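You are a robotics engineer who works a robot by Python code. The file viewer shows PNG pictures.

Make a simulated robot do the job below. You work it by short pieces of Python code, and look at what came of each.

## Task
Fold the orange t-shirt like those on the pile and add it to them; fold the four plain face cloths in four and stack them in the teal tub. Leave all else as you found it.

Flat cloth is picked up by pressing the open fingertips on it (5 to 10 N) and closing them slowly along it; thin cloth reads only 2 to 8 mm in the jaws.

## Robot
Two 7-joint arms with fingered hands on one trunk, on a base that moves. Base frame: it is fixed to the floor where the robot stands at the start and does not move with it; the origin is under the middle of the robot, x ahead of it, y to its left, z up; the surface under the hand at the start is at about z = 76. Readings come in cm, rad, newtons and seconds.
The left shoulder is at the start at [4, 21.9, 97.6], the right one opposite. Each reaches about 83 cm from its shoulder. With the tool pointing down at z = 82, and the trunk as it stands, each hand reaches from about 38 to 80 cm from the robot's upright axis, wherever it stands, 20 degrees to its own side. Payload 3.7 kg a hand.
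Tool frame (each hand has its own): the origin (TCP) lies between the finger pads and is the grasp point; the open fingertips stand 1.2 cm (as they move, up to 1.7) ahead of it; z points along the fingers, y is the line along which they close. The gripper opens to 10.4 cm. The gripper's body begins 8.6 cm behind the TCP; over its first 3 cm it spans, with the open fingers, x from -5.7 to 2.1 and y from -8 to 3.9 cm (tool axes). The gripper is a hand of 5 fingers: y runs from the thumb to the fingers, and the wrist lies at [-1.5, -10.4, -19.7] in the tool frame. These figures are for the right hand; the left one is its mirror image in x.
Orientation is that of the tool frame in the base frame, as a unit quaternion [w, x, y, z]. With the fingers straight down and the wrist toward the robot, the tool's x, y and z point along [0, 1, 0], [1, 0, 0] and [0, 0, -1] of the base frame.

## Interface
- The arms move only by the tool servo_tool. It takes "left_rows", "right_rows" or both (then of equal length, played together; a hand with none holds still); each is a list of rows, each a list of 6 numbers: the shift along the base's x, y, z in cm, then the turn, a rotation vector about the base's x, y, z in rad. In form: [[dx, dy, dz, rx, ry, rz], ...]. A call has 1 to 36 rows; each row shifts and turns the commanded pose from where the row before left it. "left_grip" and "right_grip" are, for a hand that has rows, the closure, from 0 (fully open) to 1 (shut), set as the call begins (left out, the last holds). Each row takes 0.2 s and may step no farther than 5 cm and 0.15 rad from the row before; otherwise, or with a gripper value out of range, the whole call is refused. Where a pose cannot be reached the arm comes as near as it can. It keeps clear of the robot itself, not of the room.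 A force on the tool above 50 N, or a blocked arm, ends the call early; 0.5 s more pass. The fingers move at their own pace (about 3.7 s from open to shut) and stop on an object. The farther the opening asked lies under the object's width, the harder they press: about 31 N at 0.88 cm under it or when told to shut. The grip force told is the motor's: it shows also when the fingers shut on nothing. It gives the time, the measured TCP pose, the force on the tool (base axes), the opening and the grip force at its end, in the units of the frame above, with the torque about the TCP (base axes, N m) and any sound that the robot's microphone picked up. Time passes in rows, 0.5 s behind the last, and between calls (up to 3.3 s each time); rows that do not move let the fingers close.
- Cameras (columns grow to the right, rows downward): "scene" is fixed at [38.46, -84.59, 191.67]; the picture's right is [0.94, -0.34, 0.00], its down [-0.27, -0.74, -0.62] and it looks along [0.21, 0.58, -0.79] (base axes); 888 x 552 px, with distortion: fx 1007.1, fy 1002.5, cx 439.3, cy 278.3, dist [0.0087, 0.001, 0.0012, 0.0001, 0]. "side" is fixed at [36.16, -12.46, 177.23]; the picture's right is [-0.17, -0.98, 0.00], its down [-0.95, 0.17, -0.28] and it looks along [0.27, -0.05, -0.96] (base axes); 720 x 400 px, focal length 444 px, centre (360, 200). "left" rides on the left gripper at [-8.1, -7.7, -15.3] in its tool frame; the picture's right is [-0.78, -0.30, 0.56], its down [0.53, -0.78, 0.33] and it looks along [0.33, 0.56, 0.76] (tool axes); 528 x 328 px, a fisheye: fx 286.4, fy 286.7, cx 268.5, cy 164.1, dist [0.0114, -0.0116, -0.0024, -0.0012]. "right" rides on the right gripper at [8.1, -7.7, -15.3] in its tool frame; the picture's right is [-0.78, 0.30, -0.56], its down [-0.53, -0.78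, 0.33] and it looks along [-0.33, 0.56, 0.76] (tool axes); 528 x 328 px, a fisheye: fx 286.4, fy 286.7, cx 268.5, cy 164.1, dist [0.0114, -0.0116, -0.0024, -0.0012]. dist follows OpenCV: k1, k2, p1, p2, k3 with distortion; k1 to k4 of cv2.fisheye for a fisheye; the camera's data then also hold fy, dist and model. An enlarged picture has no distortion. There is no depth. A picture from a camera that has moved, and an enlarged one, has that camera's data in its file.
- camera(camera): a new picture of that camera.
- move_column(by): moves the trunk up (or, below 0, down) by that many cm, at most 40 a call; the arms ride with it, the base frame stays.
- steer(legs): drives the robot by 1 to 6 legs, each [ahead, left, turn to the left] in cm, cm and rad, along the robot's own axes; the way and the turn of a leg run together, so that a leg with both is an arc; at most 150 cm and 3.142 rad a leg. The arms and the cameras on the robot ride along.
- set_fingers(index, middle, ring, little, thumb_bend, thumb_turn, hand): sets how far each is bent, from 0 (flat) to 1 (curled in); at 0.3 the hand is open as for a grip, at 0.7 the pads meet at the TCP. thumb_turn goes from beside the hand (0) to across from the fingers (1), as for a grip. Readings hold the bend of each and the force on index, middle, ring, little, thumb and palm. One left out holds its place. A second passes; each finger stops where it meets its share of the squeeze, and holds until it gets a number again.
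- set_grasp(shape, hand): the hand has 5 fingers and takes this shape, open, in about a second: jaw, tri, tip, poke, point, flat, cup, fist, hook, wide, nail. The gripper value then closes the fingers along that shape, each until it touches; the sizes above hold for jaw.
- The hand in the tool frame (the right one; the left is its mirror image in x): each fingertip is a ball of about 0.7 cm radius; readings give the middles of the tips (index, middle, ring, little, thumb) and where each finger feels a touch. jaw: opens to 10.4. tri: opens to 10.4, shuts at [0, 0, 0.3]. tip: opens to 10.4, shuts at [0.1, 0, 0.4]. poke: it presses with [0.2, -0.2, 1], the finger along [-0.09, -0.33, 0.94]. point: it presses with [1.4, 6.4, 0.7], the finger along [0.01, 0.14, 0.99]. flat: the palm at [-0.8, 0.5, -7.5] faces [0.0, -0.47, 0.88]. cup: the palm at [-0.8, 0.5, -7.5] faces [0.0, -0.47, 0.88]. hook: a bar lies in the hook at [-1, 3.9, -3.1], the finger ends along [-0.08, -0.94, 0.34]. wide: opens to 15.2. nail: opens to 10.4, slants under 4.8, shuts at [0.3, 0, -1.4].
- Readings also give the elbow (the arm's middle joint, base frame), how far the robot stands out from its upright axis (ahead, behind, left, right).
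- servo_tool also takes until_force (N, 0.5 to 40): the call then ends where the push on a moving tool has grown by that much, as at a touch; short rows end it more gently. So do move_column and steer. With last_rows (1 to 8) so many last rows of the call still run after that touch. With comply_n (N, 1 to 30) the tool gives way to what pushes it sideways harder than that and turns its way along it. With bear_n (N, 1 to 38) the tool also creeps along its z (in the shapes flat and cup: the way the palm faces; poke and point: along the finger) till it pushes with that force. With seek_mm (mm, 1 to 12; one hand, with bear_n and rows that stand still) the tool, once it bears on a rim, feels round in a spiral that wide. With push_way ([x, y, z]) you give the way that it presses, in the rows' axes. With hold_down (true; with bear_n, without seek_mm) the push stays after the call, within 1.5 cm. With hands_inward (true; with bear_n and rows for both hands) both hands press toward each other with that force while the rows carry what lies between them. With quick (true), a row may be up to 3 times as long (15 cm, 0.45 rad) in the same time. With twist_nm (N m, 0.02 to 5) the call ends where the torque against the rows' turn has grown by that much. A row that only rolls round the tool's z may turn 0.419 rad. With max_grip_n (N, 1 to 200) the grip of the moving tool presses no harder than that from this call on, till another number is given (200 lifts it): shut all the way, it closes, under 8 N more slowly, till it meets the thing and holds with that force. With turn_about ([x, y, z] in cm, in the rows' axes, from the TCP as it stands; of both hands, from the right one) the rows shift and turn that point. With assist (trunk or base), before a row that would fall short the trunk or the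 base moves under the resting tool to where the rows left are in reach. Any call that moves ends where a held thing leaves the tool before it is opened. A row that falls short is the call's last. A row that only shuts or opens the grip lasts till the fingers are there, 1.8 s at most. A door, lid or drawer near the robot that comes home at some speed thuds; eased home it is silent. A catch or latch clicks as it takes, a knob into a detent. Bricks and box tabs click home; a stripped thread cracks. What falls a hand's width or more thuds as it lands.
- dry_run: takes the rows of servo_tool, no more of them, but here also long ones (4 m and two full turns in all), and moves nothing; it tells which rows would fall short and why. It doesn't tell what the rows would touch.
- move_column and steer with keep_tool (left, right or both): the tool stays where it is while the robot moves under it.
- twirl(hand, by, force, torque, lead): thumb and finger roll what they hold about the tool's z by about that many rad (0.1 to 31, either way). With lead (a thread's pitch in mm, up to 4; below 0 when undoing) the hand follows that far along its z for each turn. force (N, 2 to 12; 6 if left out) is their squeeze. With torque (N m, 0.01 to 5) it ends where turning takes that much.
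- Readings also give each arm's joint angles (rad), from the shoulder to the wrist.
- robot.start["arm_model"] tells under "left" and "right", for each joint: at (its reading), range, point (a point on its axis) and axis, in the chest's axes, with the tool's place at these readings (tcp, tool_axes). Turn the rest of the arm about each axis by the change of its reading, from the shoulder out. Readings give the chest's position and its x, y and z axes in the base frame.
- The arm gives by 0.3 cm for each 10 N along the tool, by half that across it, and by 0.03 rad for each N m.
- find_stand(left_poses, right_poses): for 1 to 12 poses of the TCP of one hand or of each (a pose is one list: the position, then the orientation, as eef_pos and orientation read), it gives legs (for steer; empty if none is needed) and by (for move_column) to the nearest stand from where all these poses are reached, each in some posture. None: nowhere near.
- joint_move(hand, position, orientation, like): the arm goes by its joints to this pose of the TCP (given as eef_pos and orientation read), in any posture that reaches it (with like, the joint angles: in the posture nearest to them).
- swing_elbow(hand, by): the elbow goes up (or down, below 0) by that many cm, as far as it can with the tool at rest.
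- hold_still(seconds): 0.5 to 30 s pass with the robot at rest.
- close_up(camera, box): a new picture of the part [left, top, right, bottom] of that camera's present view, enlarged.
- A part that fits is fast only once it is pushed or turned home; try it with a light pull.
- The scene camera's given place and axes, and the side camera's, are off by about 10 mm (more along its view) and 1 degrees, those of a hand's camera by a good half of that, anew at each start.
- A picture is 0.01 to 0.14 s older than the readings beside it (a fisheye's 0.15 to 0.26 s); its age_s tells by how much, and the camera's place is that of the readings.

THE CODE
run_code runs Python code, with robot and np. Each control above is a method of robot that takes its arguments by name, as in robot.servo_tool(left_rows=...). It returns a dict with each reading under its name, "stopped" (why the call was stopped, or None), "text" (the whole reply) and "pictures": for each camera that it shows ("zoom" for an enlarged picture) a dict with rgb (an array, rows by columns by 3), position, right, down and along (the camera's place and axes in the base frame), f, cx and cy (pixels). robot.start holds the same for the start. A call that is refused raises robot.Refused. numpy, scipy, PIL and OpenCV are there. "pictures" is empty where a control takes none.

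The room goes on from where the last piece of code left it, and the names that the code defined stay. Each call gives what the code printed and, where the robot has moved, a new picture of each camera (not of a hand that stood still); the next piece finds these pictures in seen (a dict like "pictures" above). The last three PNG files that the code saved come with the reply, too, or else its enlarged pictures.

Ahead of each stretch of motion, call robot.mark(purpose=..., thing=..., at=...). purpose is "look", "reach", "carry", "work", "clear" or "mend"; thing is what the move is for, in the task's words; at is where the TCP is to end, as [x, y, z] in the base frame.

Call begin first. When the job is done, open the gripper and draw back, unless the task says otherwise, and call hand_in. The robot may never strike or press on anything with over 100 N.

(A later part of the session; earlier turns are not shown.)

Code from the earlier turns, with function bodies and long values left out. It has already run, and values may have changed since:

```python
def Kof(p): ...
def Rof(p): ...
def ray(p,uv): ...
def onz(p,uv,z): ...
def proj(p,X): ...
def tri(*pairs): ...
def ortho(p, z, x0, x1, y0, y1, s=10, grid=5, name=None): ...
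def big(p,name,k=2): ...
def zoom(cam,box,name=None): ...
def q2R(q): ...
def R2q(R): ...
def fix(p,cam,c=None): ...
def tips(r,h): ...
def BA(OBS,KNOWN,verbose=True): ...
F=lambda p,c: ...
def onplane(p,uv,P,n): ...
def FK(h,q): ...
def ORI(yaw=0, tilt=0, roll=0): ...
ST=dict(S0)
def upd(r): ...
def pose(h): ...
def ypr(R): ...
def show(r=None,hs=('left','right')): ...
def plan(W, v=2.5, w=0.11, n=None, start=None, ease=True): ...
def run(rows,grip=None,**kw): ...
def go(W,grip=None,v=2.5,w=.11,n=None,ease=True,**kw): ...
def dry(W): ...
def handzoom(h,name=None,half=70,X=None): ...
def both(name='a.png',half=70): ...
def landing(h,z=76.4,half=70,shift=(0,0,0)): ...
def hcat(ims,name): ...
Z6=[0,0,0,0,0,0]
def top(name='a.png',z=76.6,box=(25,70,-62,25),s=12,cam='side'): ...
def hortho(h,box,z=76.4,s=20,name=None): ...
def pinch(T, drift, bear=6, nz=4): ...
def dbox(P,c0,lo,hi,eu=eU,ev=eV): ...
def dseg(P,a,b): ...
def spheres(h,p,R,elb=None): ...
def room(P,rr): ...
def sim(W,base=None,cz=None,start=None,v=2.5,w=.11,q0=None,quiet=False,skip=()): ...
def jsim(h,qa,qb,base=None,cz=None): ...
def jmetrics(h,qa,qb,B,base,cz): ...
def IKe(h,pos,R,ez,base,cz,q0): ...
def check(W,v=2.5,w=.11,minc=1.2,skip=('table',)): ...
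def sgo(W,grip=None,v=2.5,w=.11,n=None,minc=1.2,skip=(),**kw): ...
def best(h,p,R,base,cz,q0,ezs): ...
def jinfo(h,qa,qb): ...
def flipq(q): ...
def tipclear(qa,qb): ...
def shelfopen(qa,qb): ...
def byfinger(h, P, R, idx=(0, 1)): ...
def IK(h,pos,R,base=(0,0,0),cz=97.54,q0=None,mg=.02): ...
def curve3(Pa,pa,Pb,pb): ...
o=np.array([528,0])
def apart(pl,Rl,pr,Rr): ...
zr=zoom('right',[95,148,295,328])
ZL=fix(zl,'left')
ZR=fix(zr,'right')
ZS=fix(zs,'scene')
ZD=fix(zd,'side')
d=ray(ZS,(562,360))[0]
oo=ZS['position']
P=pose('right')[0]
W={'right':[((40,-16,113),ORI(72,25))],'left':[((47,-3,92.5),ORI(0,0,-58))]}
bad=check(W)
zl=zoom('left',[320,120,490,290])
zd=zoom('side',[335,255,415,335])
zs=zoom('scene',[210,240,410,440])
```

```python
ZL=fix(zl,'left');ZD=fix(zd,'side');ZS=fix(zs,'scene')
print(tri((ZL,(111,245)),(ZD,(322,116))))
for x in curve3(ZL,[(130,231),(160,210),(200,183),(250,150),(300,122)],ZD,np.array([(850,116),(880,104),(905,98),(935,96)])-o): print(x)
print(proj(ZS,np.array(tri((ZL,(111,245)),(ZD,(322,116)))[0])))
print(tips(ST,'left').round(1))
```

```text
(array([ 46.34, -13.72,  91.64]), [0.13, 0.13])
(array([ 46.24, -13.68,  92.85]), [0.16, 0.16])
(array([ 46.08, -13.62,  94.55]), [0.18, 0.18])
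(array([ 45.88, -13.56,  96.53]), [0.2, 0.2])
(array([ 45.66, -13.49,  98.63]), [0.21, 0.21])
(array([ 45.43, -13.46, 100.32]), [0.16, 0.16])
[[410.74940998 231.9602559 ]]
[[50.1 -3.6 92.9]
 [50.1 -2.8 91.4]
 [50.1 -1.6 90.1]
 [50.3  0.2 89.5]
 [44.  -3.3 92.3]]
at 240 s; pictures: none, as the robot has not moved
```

```python
for yaw,tilt,roll in [(0,0,-58),(0,0,-75),(0,0,-88),(12,0,-75),(15,0,-88),(-15,0,-75),(-15,0,-88)]:
    R=ORI(yaw,tilt,roll);q,e,pts=IK('left',(46.4,-15.7,93.9),R,ST['robot x, y, heading'],ST['chest position'][2],ST['left_joint angles'])
    print(yaw,roll,round(e,2),q.round(2),pts[3].round(0),R[:,1].round(2),R[:,2].round(2))
```

```text
0 -58 0.0 [ 1.52  0.48 -1.5   2.15  0.6  -0.94  2.34] [ 37.  31. 101.] [1. 0. 0.] [ 0.   -0.85 -0.53]
0 -75 0.0 [ 1.18  0.53 -1.35  2.17  0.27 -0.78  2.45] [34. 33. 92.] [1. 0. 0.] [ 0.   -0.97 -0.26]
0 -88 0.0 [ 0.86  0.49 -1.16  2.14  0.06 -0.62  2.46] [30. 31. 84.] [1. 0. 0.] [ 0.   -1.   -0.03]
12 -75 0.0 [ 1.19  0.43 -1.4   2.25  0.08 -1.13  2.63] [35. 30. 92.] [0.98 0.21 0.  ] [ 0.2  -0.94 -0.26]
15 -88 0.0 [ 0.92  0.4  -1.32  2.23 -0.27 -1.04  2.73] [32. 29. 85.] [0.97 0.26 0.  ] [ 0.26 -0.97 -0.03]
-15 -75 0.0 [ 1.34  0.59 -1.47  2.01  0.67 -0.35  2.14] [35. 34. 96.] [ 0.97 -0.26 -0.  ] [-0.25 -0.93 -0.26]
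-15 -88 0.0 [ 1.06  0.57 -1.29  1.98  0.56 -0.22  2.15] [32. 34. 89.] [ 0.97 -0.26  0.  ] [-0.26 -0.97 -0.03]
at 240 s; pictures: none, as the robot has not moved
```

```python
R=ORI(0,0,-80)
W={'left':[((46.6,-10.5,93.7),ORI(0,0,-77)),((46.45,-15.6,93.9),R)]}
robot.mark(purpose='mend',thing='yellow face cloth',at=[46.45,-15.6,93.9])
r=sgo(W,grip=.68,v=2)
handzoom('left','a.png',50)
r=run({'left':[Z6]*2},grip=1.0);show(r,['left'])
handzoom('left','b.png',50)
```

```text
left [ 46.45 -15.6   93.96] ytr [ -0.3  -0.2 -80.1] F [-0.4, 0.5, 0.3] open 3.3 gf 0.0 ff [0.0, 0.0, 0.1, 0.1, 0.0, 0.0] elb [33. 33. 90.] q [ 1.1   0.55 -1.31  2.18  0.17 -0.71  2.51]
["left joints allow a turn about the tool's z of: [6.283, -2.618]", 'stops so far: 1']
base [3.89, -3.84, 0.003] chest z 102.36 t 242.9
left [ 46.46 -15.59  93.97] ytr [ -0.3  -0.2 -80.1] F [-0.3, 0.3, 0.5] open 0.0 gf 30.9 ff [0.0, 0.0, 0.1, 0.0, 0.0, 0.0] elb [33. 33. 90.] q [ 1.1   0.55 -1.31  2.18  0.17 -0.71  2.51]
["left joints allow a turn about the tool's z of: [6.283, -2.618]", 'stops so far: 1']
base [3.89, -3.84, 0.003] chest z 102.36 t 245.6
at 246 s; pictures: scene, left, side, a.png, b.png
```

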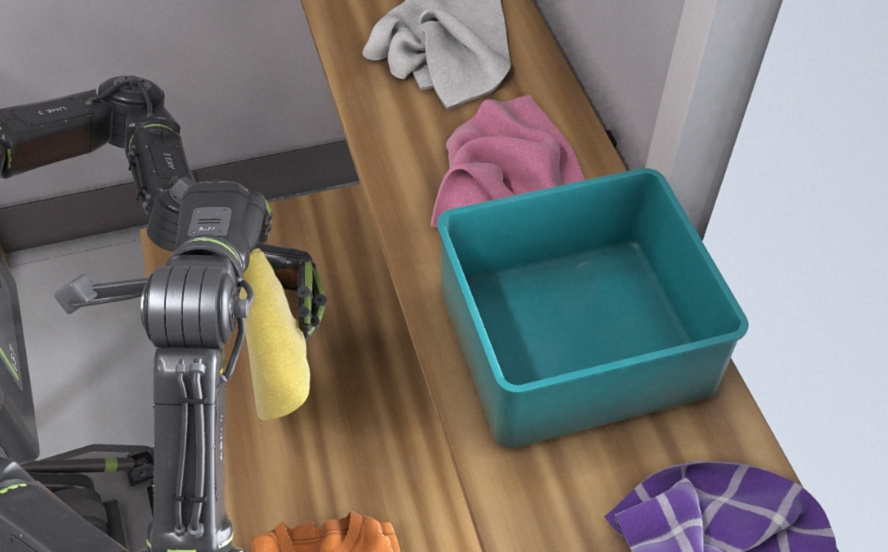

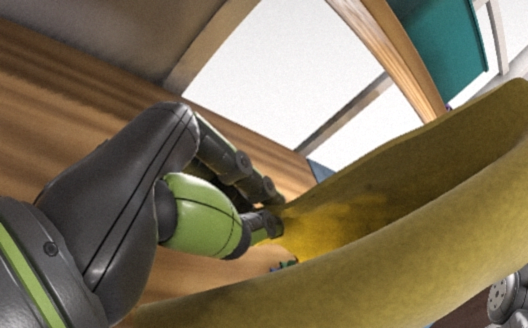

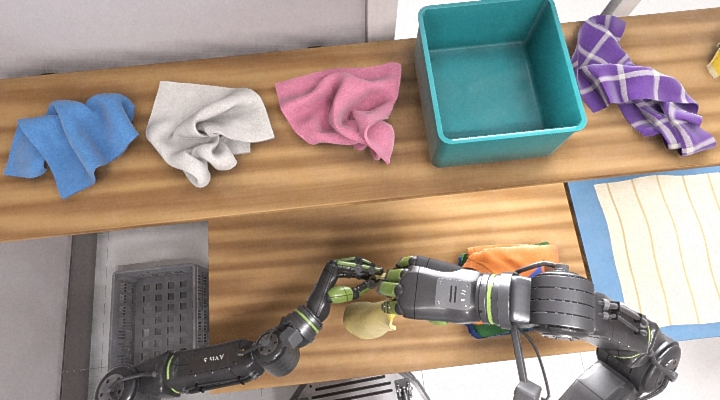

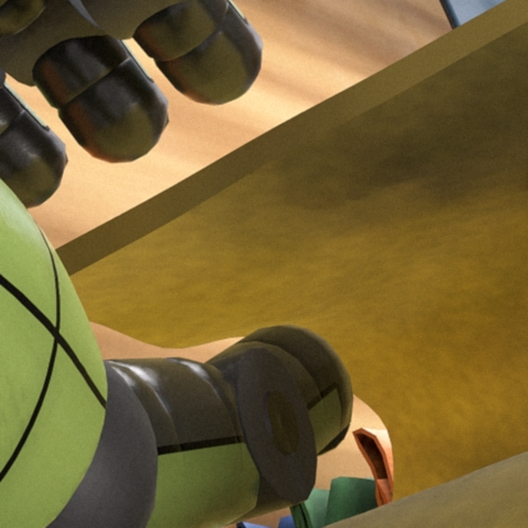

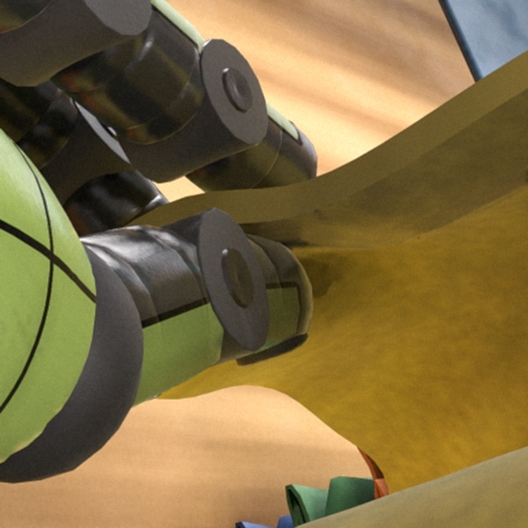

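```python
W={'left':[((46,-8,94.8),ORI(0,2,-60)),((45.5,-0.5,97),ORI(0,6,-35)),((45,7.3,102),ORI(0,12,-3))],
   'right':[((40.8,-15.3,111.2),ORI(85,20)),((42,-14,109),ORI(100,14)),((44,-12,102.5),ORI(125,5))]}
sim(W);bad=check(W);print(bad)
rows=plan(W);a=pose('left')[0]+np.cumsum(np.array(rows['left'])[:,:3],0);b=pose('right')[0]+np.cumsum(np.array(rows['right'])[:,:3],0);print(np.linalg.norm(a-b,axis=1).round(1))
if not bad:
    robot.mark(purpose='mend',thing='yellow face cloth',at=[44,-12,102.5])
    r=sgo(W)
```

```text
left rows 15 ikerr 0.0 {} q [ 2.14  0.77 -1.51  2.27  1.33 -1.55  1.52] elb [ 28.  39. 116.]
right rows 15 ikerr 0.0 {'shelf': (5.4, 14), 'tub': (4.0, 14)} q [ 1.58  0.49 -0.94  1.45  2.21 -1.84 -0.91] elb [ 37. -39. 104.]
hands apart 10.9 9
[]
[19.7 19.3 19.  18.8 18.6 18.5 18.5 18.4 18.4 18.3 18.3 18.4 18.6 18.9
 19.3]
left [ 45.07   7.34 101.91] ytr [-0.2 12.  -2.7] F [-0.1, 0.0, -0.2] open 0.0 gf 30.8 ff [0.0, 0.1, 0.1, 0.0, 0.0, 0.0] elb [ 28.  39. 116.] q [ 2.18  0.78 -1.55  2.28  1.35 -1.52  1.52]
right [ 43.98 -11.8  102.64] ytr [124.7   4.9  -0.2] F [0.1, 0.3, -0.2] open 0.0 gf 31.0 ff [0.1, 0.0, 0.0, 0.1, 0.0, 0.1] elb [ 37. -39. 104.] q [ 1.59  0.49 -0.94  1.47  2.21 -1.83 -0.89]
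["left joints allow a turn about the tool's z of: [4.189, -2.269]", "right joints allow a turn about the tool's z of: [4.538, -1.047]", 'stops so far: 1']
base [3.89, -3.84, 0.003] chest z 102.39 t 250.4
at 250 s; pictures: scene, right, left, side
```

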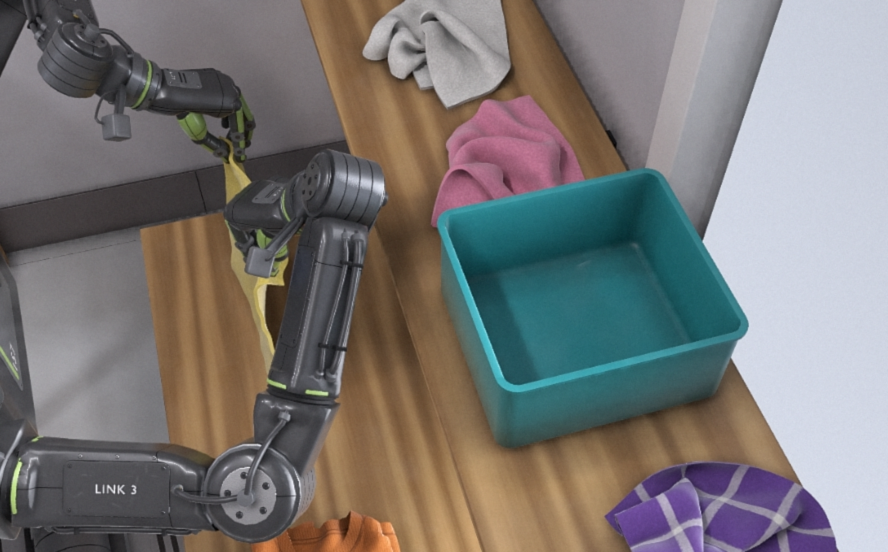

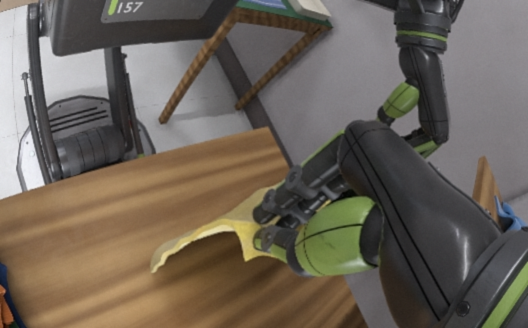

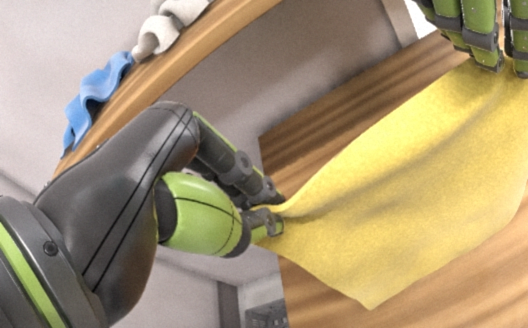

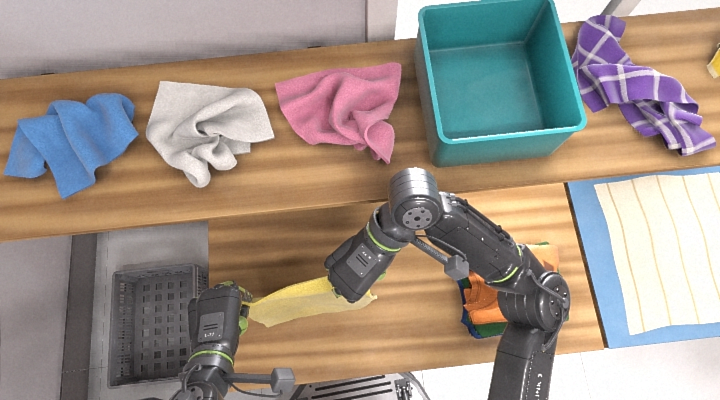

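```python
PL=fix(seen['left'],'left');PR=fix(seen['right'],'right');PD=fix(seen['side'],'side');PS=fix(seen['scene'],'scene')
print('BL',tri((PL,(371,309)),(PD,(266,326))))
print('BR',tri((PR,(153,271)),(PD,(376,298))))
print('tipR',tri((PR,(245,260)),(PS,(283,285))))
zd=zoom('side',[230,255,400,345],'a.png');both('b.png',60)
```

```text
BL (array([41.68,  9.12, 76.05]), [0.32, 0.32])
BR (array([ 43.11, -15.03,  82.92]), [0.25, 0.25])
tipR (array([ 45.8 , -11.32,  96.82]), [0.03, 0.03])
at 252 s; pictures: a.png, b.png
```

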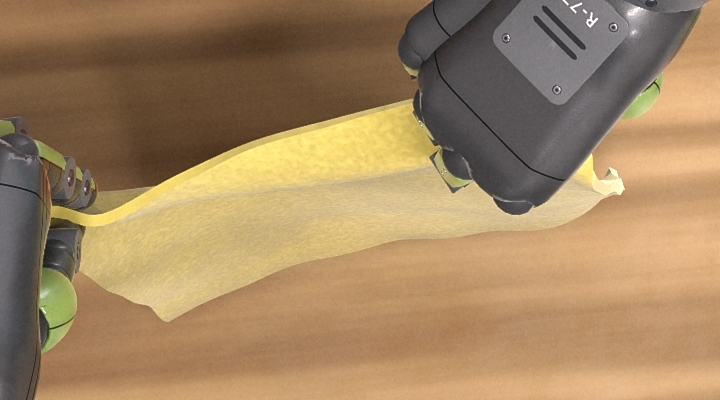

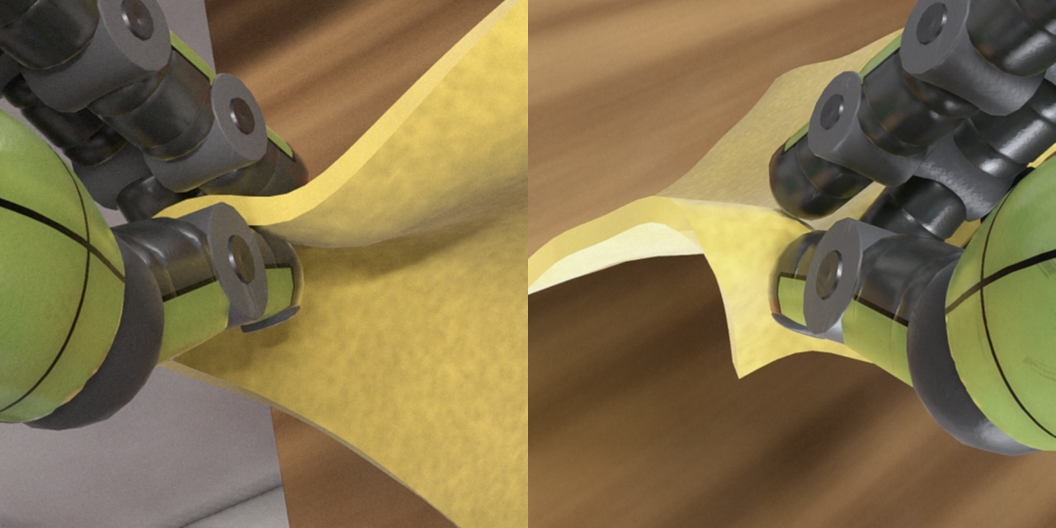

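```python
xs=[(47,100.2),(46,98),(43,95.3),(39.2,91.5),(36,87.7)]
W={'left':[((x+.6,7.4,z-.3),ORI(0,t,-2)) for (x,z),t in zip(xs,(12,12,10,7,4))],
   'right':[((x,-12,z+.3),ORI(y,t)) for (x,z),y,t in zip(xs,(118,118,120,124,128),(3,3,3,3,3))]}
sim(W);bad=check(W);print(bad)
if not bad:
    robot.mark(purpose='work',thing='yellow face cloth',at=[36,-12,88])
    r=sgo(W,v=1.8)
    top('a.png',z=76.4,box=(26,60,-26,20),s=18)
```

```text
left rows 10 ikerr 3.2 {} q [ 1.4   0.62 -1.16  2.49  1.04 -1.99  1.63] elb [34. 35. 99.]
right rows 10 ikerr 0.0 {'shelf': (2.4, 2), 'tub': (2.3, 1)} q [ 1.25  0.69 -1.01  1.97  2.06 -1.58 -0.91] elb [ 33. -44.  96.]
hands apart 10.5 9
[('left', 6, 'ik', 0.7, [1.78, 0.75, -1.42, 2.49, 1.14, -1.72, 1.7]), ('left', 7, 'ik', 1.7, [1.43, 0.64, -1.1, 2.49, 1.05, -1.98, 1.58]), ('left', 8, 'ik', 2.6, [1.41, 0.63, -1.13, 2.49, 1.04, -1.99, 1.61]), ('left', 9, 'ik', 3.2, [1.4, 0.62, -1.16, 2.49, 1.04, -1.99, 1.63])]
at 252 s; pictures: none, as the robot has not moved
```

```python
xs=[(47,100.2),(46,98),(43,95.3),(39.2,91.5),(36.3,87.7)]
W={'left':[((x+.6,6.4,z-.3),ORI(0,t,-2)) for (x,z),t in zip(xs,(6,2,-4,-12,-18))],
   'right':[((x,-13,z+.3),ORI(y,t)) for (x,z),y,t in zip(xs,(116,116,120,124,128),(2,2,2,2,2))]}
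sim(W);bad=check(W);print(bad)
if not bad:
    robot.mark(purpose='work',thing='yellow face cloth',at=[36.3,-13,88])
    r=sgo(W,v=1.8)
    top('a.png',z=76.4,box=(26,60,-26,20),s=18)
```

```text
left rows 10 ikerr 0.0 {} q [ 1.94  0.73 -1.68  2.33  1.53 -1.46  1.62] elb [ 31.  38. 111.]
right rows 10 ikerr 0.0 {'shelf': (2.7, 1), 'tub': (2.2, 1)} q [ 1.26  0.71 -1.01  1.97  2.06 -1.59 -0.92] elb [ 32. -45.  96.]
hands apart 8.7 9
[]
left [36.8   6.31 87.41] ytr [  0.1 -18.1  -2. ] F [-0.2, -1.3, -0.3] open 0.0 gf 31.2 ff [0.1, 0.1, 0.1, 0.0, 0.1, 0.1] elb [ 31.  38. 111.] q [ 1.94  0.74 -1.67  2.35  1.54 -1.47  1.63]
right [ 36.21 -13.08  88.01] ytr [128.3   2.2  -0.2] F [-0.1, 1.6, 0.0] open 0.0 gf 31.2 ff [0.1, 0.1, 0.0, 0.0, 0.0, 0.1] elb [ 33. -45.  96.] q [ 1.28  0.72 -1.03  1.99  2.07 -1.58 -0.92]
["left joints allow a turn about the tool's z of: [4.189, -2.269]", "right joints allow a turn about the tool's z of: [1.396, -2.443]", 'stops so far: 1']
base [3.89, -3.84, 0.003] chest z 102.35 t 255.6
at 256 s; pictures: scene, right, left, side, a.png
```

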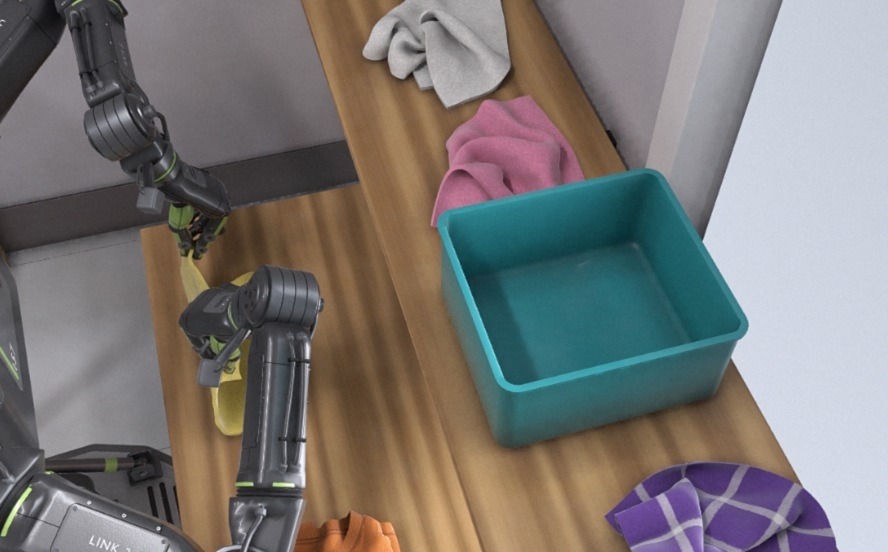

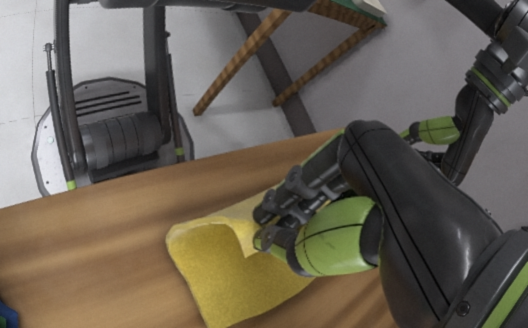

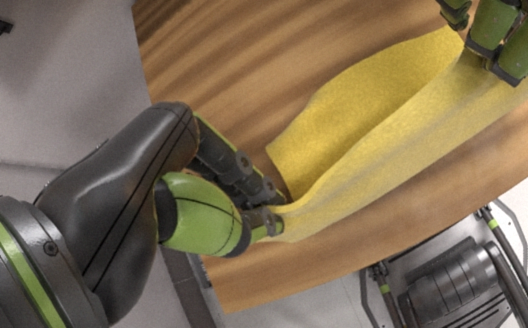

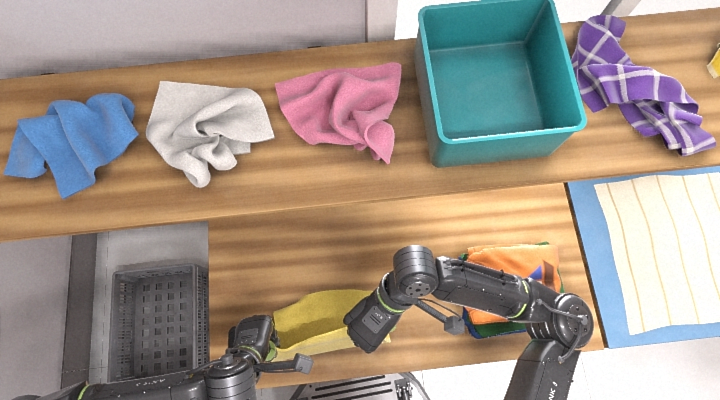

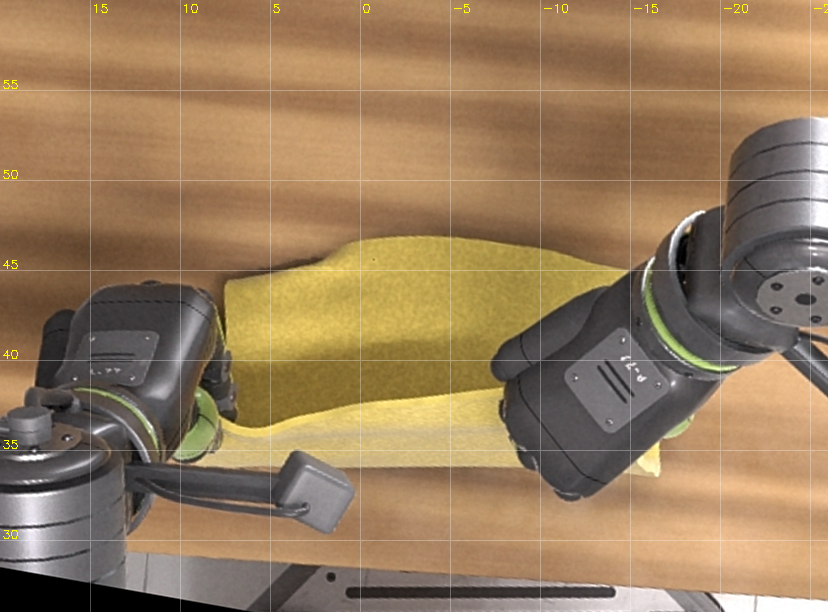

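```python
zl=zoom('left',[240,20,480,260]);zr=zoom('right',[150,148,330,328]);hcat([zl['rgb'],zr['rgb']],'a.png')
zs=zoom('scene',[160,250,360,450],'b.png')
hortho('right',(28,52,-24,0),s=24,name='c.png');
```

```text
at 256 s; pictures: a.png, b.png, c.png
```

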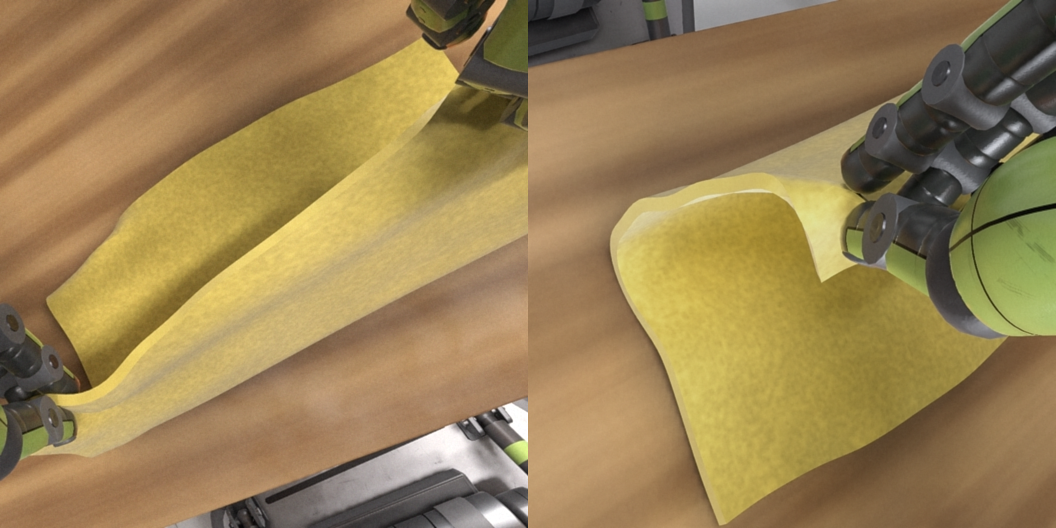

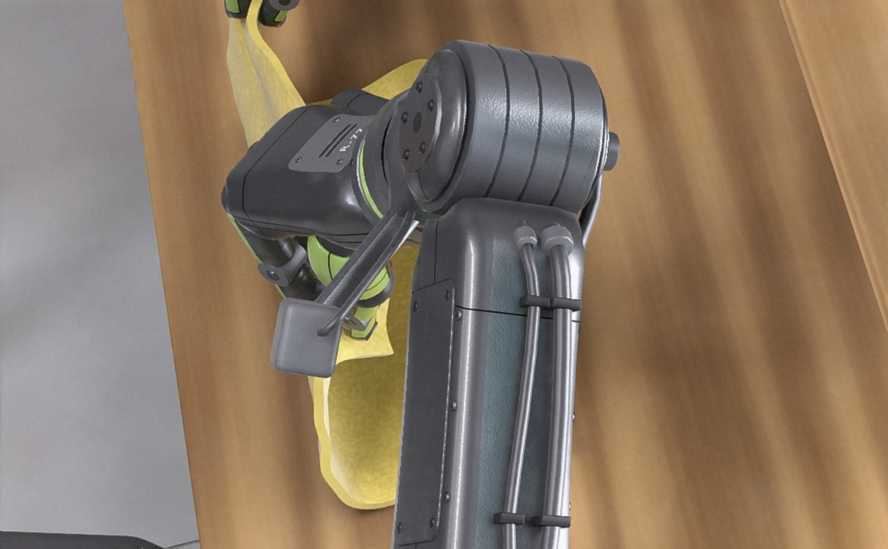

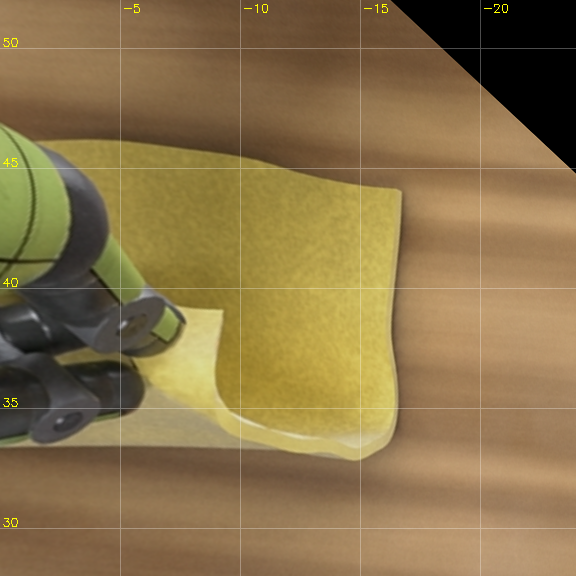

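```python
W={'left':[((37.6,6.4,87.3),ORI(0,-22,0))],'right':[((37.2,-14.3,87.9),ORI(134,2))]}
robot.mark(purpose='work',thing='yellow face cloth',at=[42.5,-14.2,79])
r=sgo(W,v=.6)
top('a.png',z=76.4,box=(26,60,-26,20),s=18)
zl=zoom('left',[240,20,480,260]);zr=zoom('right',[150,148,330,328]);hcat([zl['rgb'],zr['rgb']],'b.png')
```

```text
left [37.66  6.23 87.35] ytr [ -0.1 -22.   -0.5] F [0.2, -5.5, -0.4] open 0.0 gf 30.6 ff [0.0, 0.0, 0.1, 0.0, 0.0, 0.1] elb [ 32.  37. 111.] q [ 1.93  0.7  -1.68  2.26  1.6  -1.48  1.55]
right [ 37.24 -14.13  87.9 ] ytr [1.342e+02 1.800e+00 1.000e-01] F [-0.6, 5.8, -0.1] open 0.0 gf 31.4 ff [0.0, 0.1, 0.0, 0.1, 0.1, 0.1] elb [ 33. -45.  96.] q [ 1.28  0.69 -1.03  1.92  2.1  -1.67 -1.03]
["left joints allow a turn about the tool's z of: [4.014, -2.269]", "right joints allow a turn about the tool's z of: [1.745, -2.269]", 'stops so far: 1']
base [3.89, -3.84, 0.003] chest z 102.35 t 256.8
at 257 s; pictures: scene, right, left, side, a.png, b.png
```

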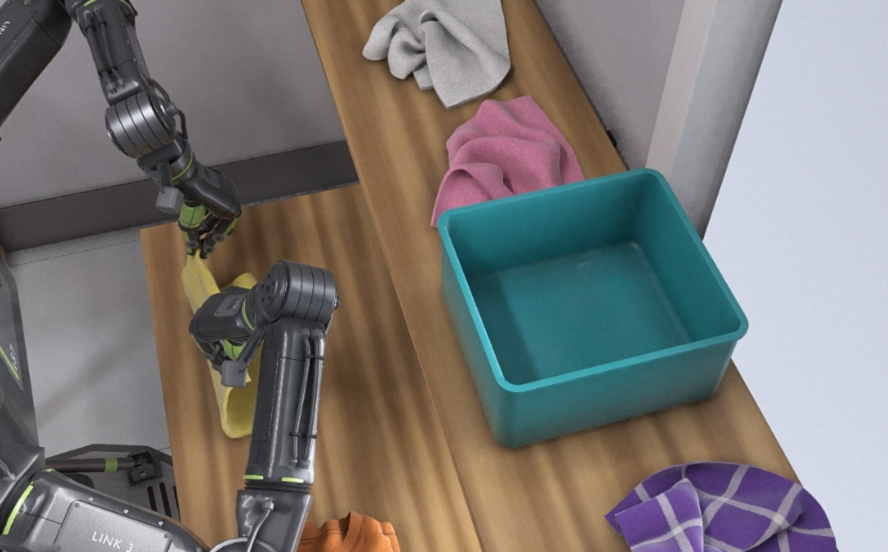

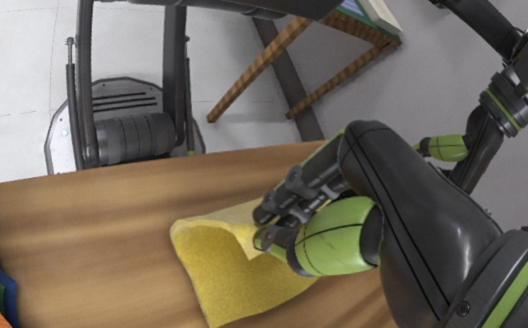

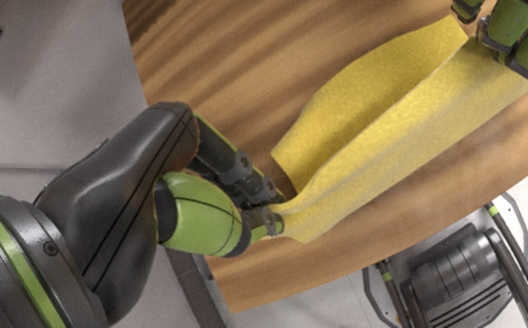

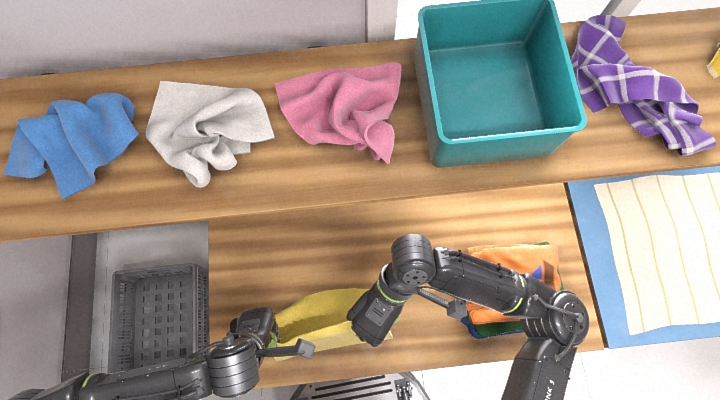

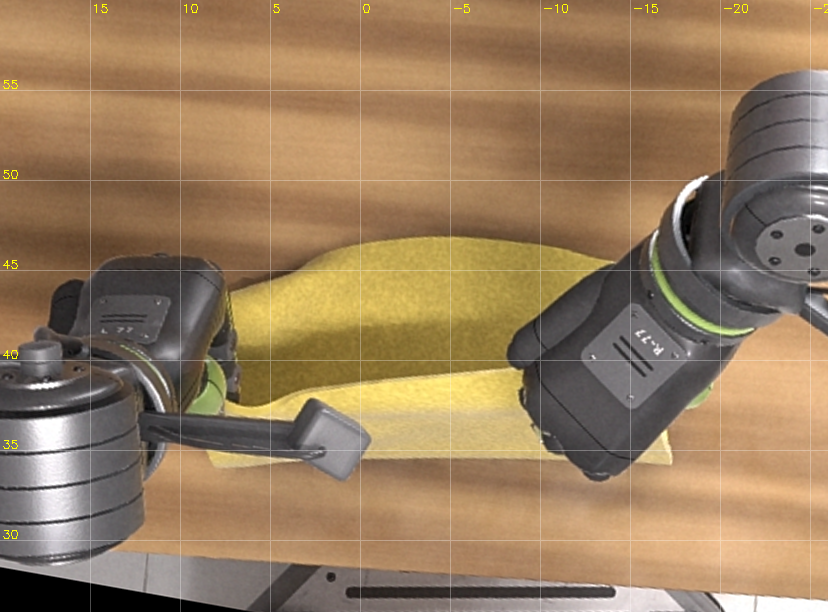

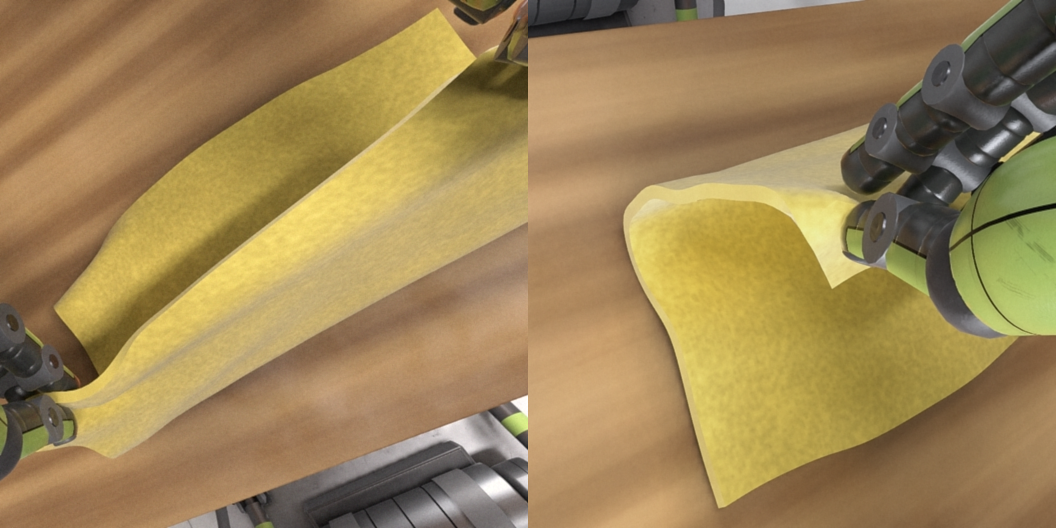

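```python
W={'left':[((39.6,5.2,84.8),ORI(0,-27,0)),((41.4,5.1,81.8),ORI(0,-32,0)),((42.1,5.1,80.0),ORI(0,-35,0))],
   'right':[((39.6,-13.5,85.2),ORI(137,1)),((41.6,-13.6,82),ORI(139,0)),((42.4,-13.7,80.0),ORI(140,0))]}
sim(W)
r=sgo(W,v=1.5,skip=('table',))
top('a.png',z=76.4,box=(26,60,-26,20),s=18)
hcat([hortho('left',(28,52,-8,16),s=22),hortho('right',(28,52,-24,0),s=22)],'b.png') if isinstance(hortho('left',(28,52,-8,16),s=22),np.ndarray) else print(type(hortho('left',(28,52,-8,16),s=22)))
both('c.png',75)
```

```text
left rows 5 ikerr 0.0 {'table': (3.5, 4)} q [ 1.72  0.58 -1.77  1.9   1.62 -1.41  1.3 ] elb [ 35.  34. 106.]
right rows 5 ikerr 0.0 {'shelf': (2.8, 2), 'table': (5.9, 4)} q [ 1.2   0.59 -1.13  1.67  1.93 -1.7  -1.34] elb [ 34. -42.  93.]
hands apart 7.1 4
left [42.08  5.31 80.01] ytr [ -0.  -34.6   0.4] F [0.0, -0.2, 0.0] open 0.0 gf 30.7 ff [0.0, 0.0, 0.0, 0.1, 0.1, 0.1] elb [ 35.  34. 107.] q [ 1.74  0.59 -1.78  1.92  1.62 -1.41  1.31]
right [ 42.39 -13.83  80.  ] ytr [139.8   0.   -0.3] F [0.1, 0.2, 0.2] open 0.0 gf 30.7 ff [0.0, 0.1, 0.0, 0.1, 0.0, 0.0] elb [ 34. -42.  93.] q [ 1.2   0.6  -1.13  1.69  1.93 -1.69 -1.33]
["left joints allow a turn about the tool's z of: [2.618, -2.094]", "right joints allow a turn about the tool's z of: [3.665, -2.094]", 'stops so far: 1']
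base [3.89, -3.84, 0.003] chest z 102.32 t 259.0
at 259 s; pictures: scene, right, left, side, a.png, b.png, c.png
```

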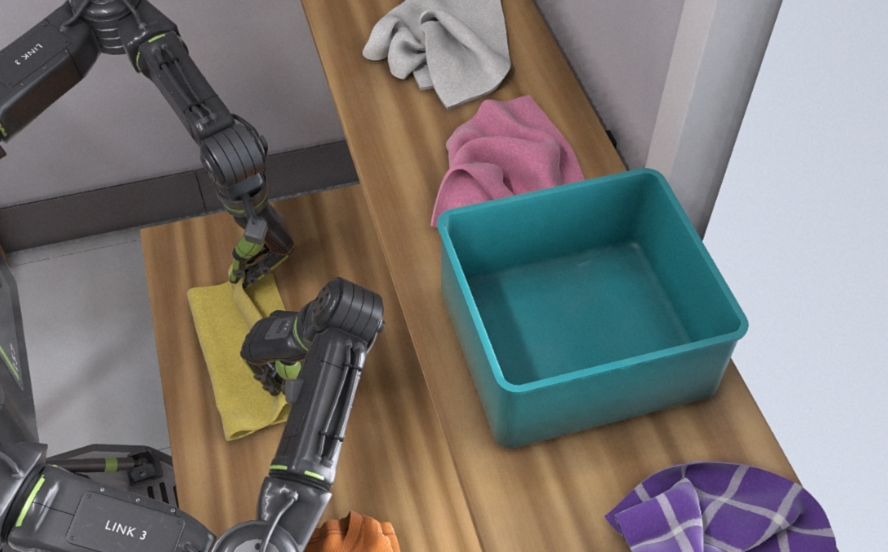

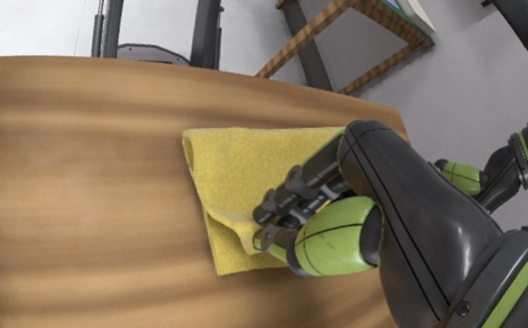

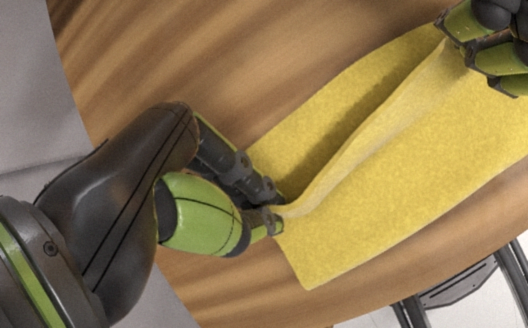

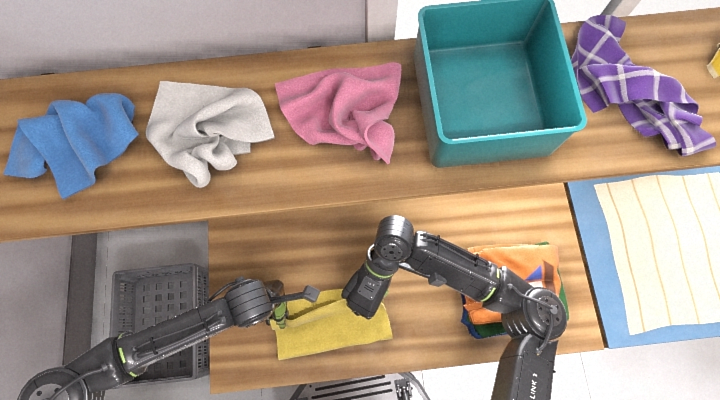

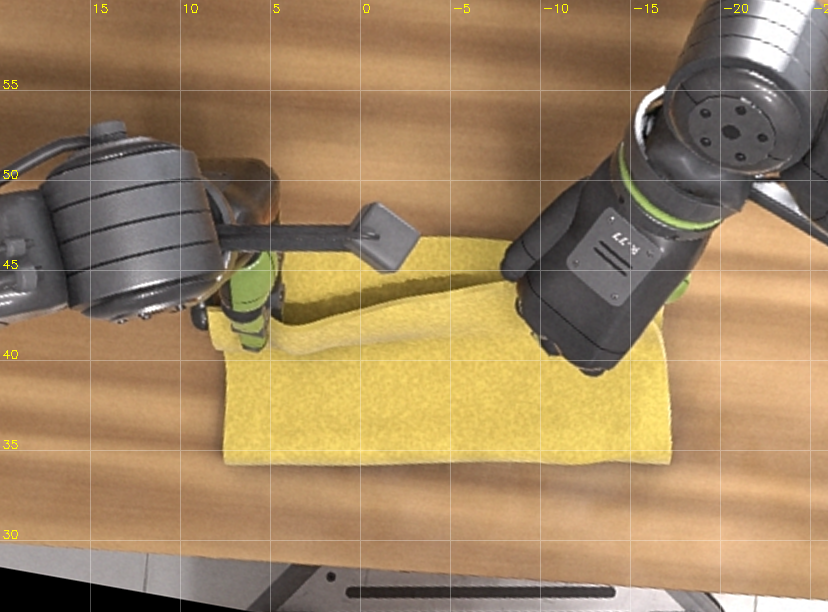

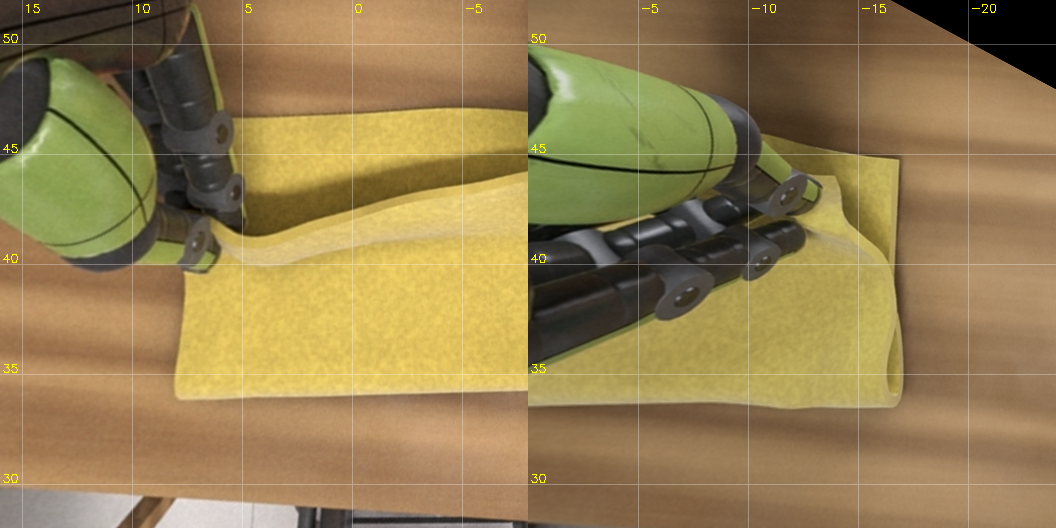

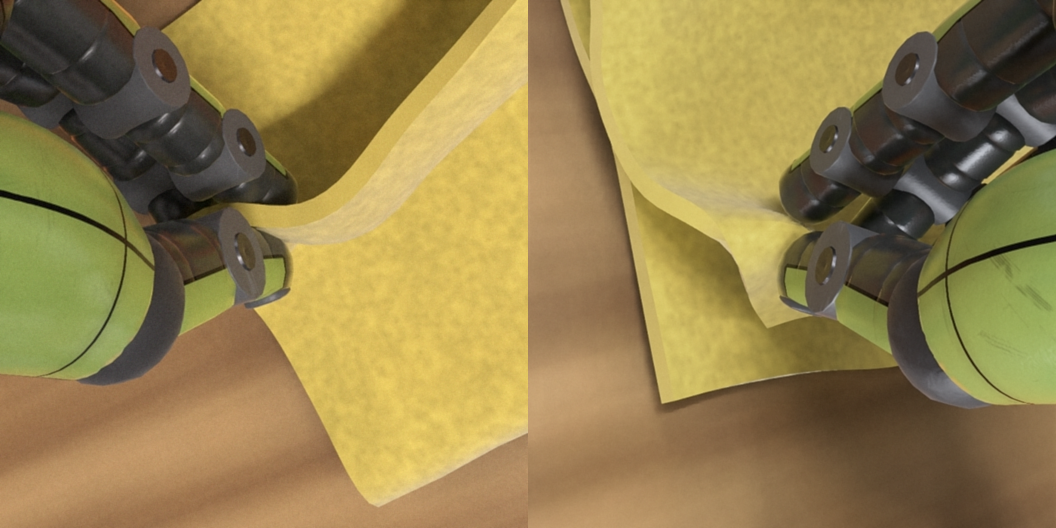

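```python
W={'left':[((43.3,5.2,78.8),ORI(0,-36,0))],'right':[((43.1,-13.8,78.2),ORI(140,0))]}
r=sgo(W,v=.8,skip=('table',))
both('c.png',60)
robot.mark(purpose='clear',thing='yellow face cloth',at=[42,-9,85])
r=run({'left':[[.1,0,.1,0,0,0]]*4,'right':[[0,0,.05,0,0,0]]*4},grip={'left':.78,'right':.72})
W={'left':[((46.5,5.5,81),ORI(0,-36,0)),((47.5,9,84.5),ORI(0,-25,0)),((45,15,88),ORI(0,-5,0))],
   'right':[((43.1,-13.8,80.8),ORI(140,0)),((42.5,-12.5,83.5),ORI(128,0)),((41.5,-10,85.5),ORI(105,0))]}
r=sgo(W,v=2,skip=('table',))
top('a.png',z=76.8,box=(26,60,-26,20),s=18)
top('b.png',z=76.8,box=(26,60,-26,20),s=18,cam='scene');
```

```text
left [43.34  5.19 78.74] ytr [ -0.2 -36.2   0. ] F [-0.5, 0.1, 0.0] open 0.0 gf 30.9 ff [0.0, 0.0, 0.0, 0.0, 0.0, 0.1] elb [ 35.  34. 106.] q [ 1.7   0.57 -1.78  1.85  1.63 -1.4   1.25]
right [ 43.11 -13.84  78.21] ytr [ 1.397e+02 -1.000e-01  3.000e-01] F [-0.1, -0.2, 1.3] open 0.0 gf 30.9 ff [0.0, 0.0, 0.0, 0.0, 0.0, 0.0] elb [ 34. -42.  93.] q [ 1.18  0.58 -1.15  1.64  1.9  -1.69 -1.37]
["left joints allow a turn about the tool's z of: [2.443, -1.92]", "right joints allow a turn about the tool's z of: [3.84, -1.92]", 'stops so far: 1']
base [3.89, -3.84, 0.003] chest z 102.32 t 260.1
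left [45.02 15.04 88.08] ytr [ 0.1 -4.9 -0.2] F [-0.3, 0.3, -0.4] open 2.51 gf 0.1 ff [0.0, 0.0, 0.0, 0.0, 0.1, 0.1] elb [ 25.  44. 109.] q [ 1.94  1.01 -1.74  2.29  1.27 -1.39  1.31]
right [41.52 -9.91 85.53] ytr [ 1.054e+02 -1.000e-01  1.000e-01] F [0.2, -0.4, 0.1] open 3.16 gf 0.0 ff [0.0, 0.0, 0.1, 0.1, 0.0, 0.0] elb [ 33. -44.  96.] q [ 1.27  0.68 -1.09  1.92  1.83 -1.4  -0.63]
["left joints allow a turn about the tool's z of: [4.014, -2.269]", "right joints allow a turn about the tool's z of: [4.014, -2.618]", 'stops so far: 1']
base [3.89, -3.84, 0.003] chest z 102.34 t 263.8
at 264 s; pictures: scene, right, left, side, c.png, a.png, b.png
```

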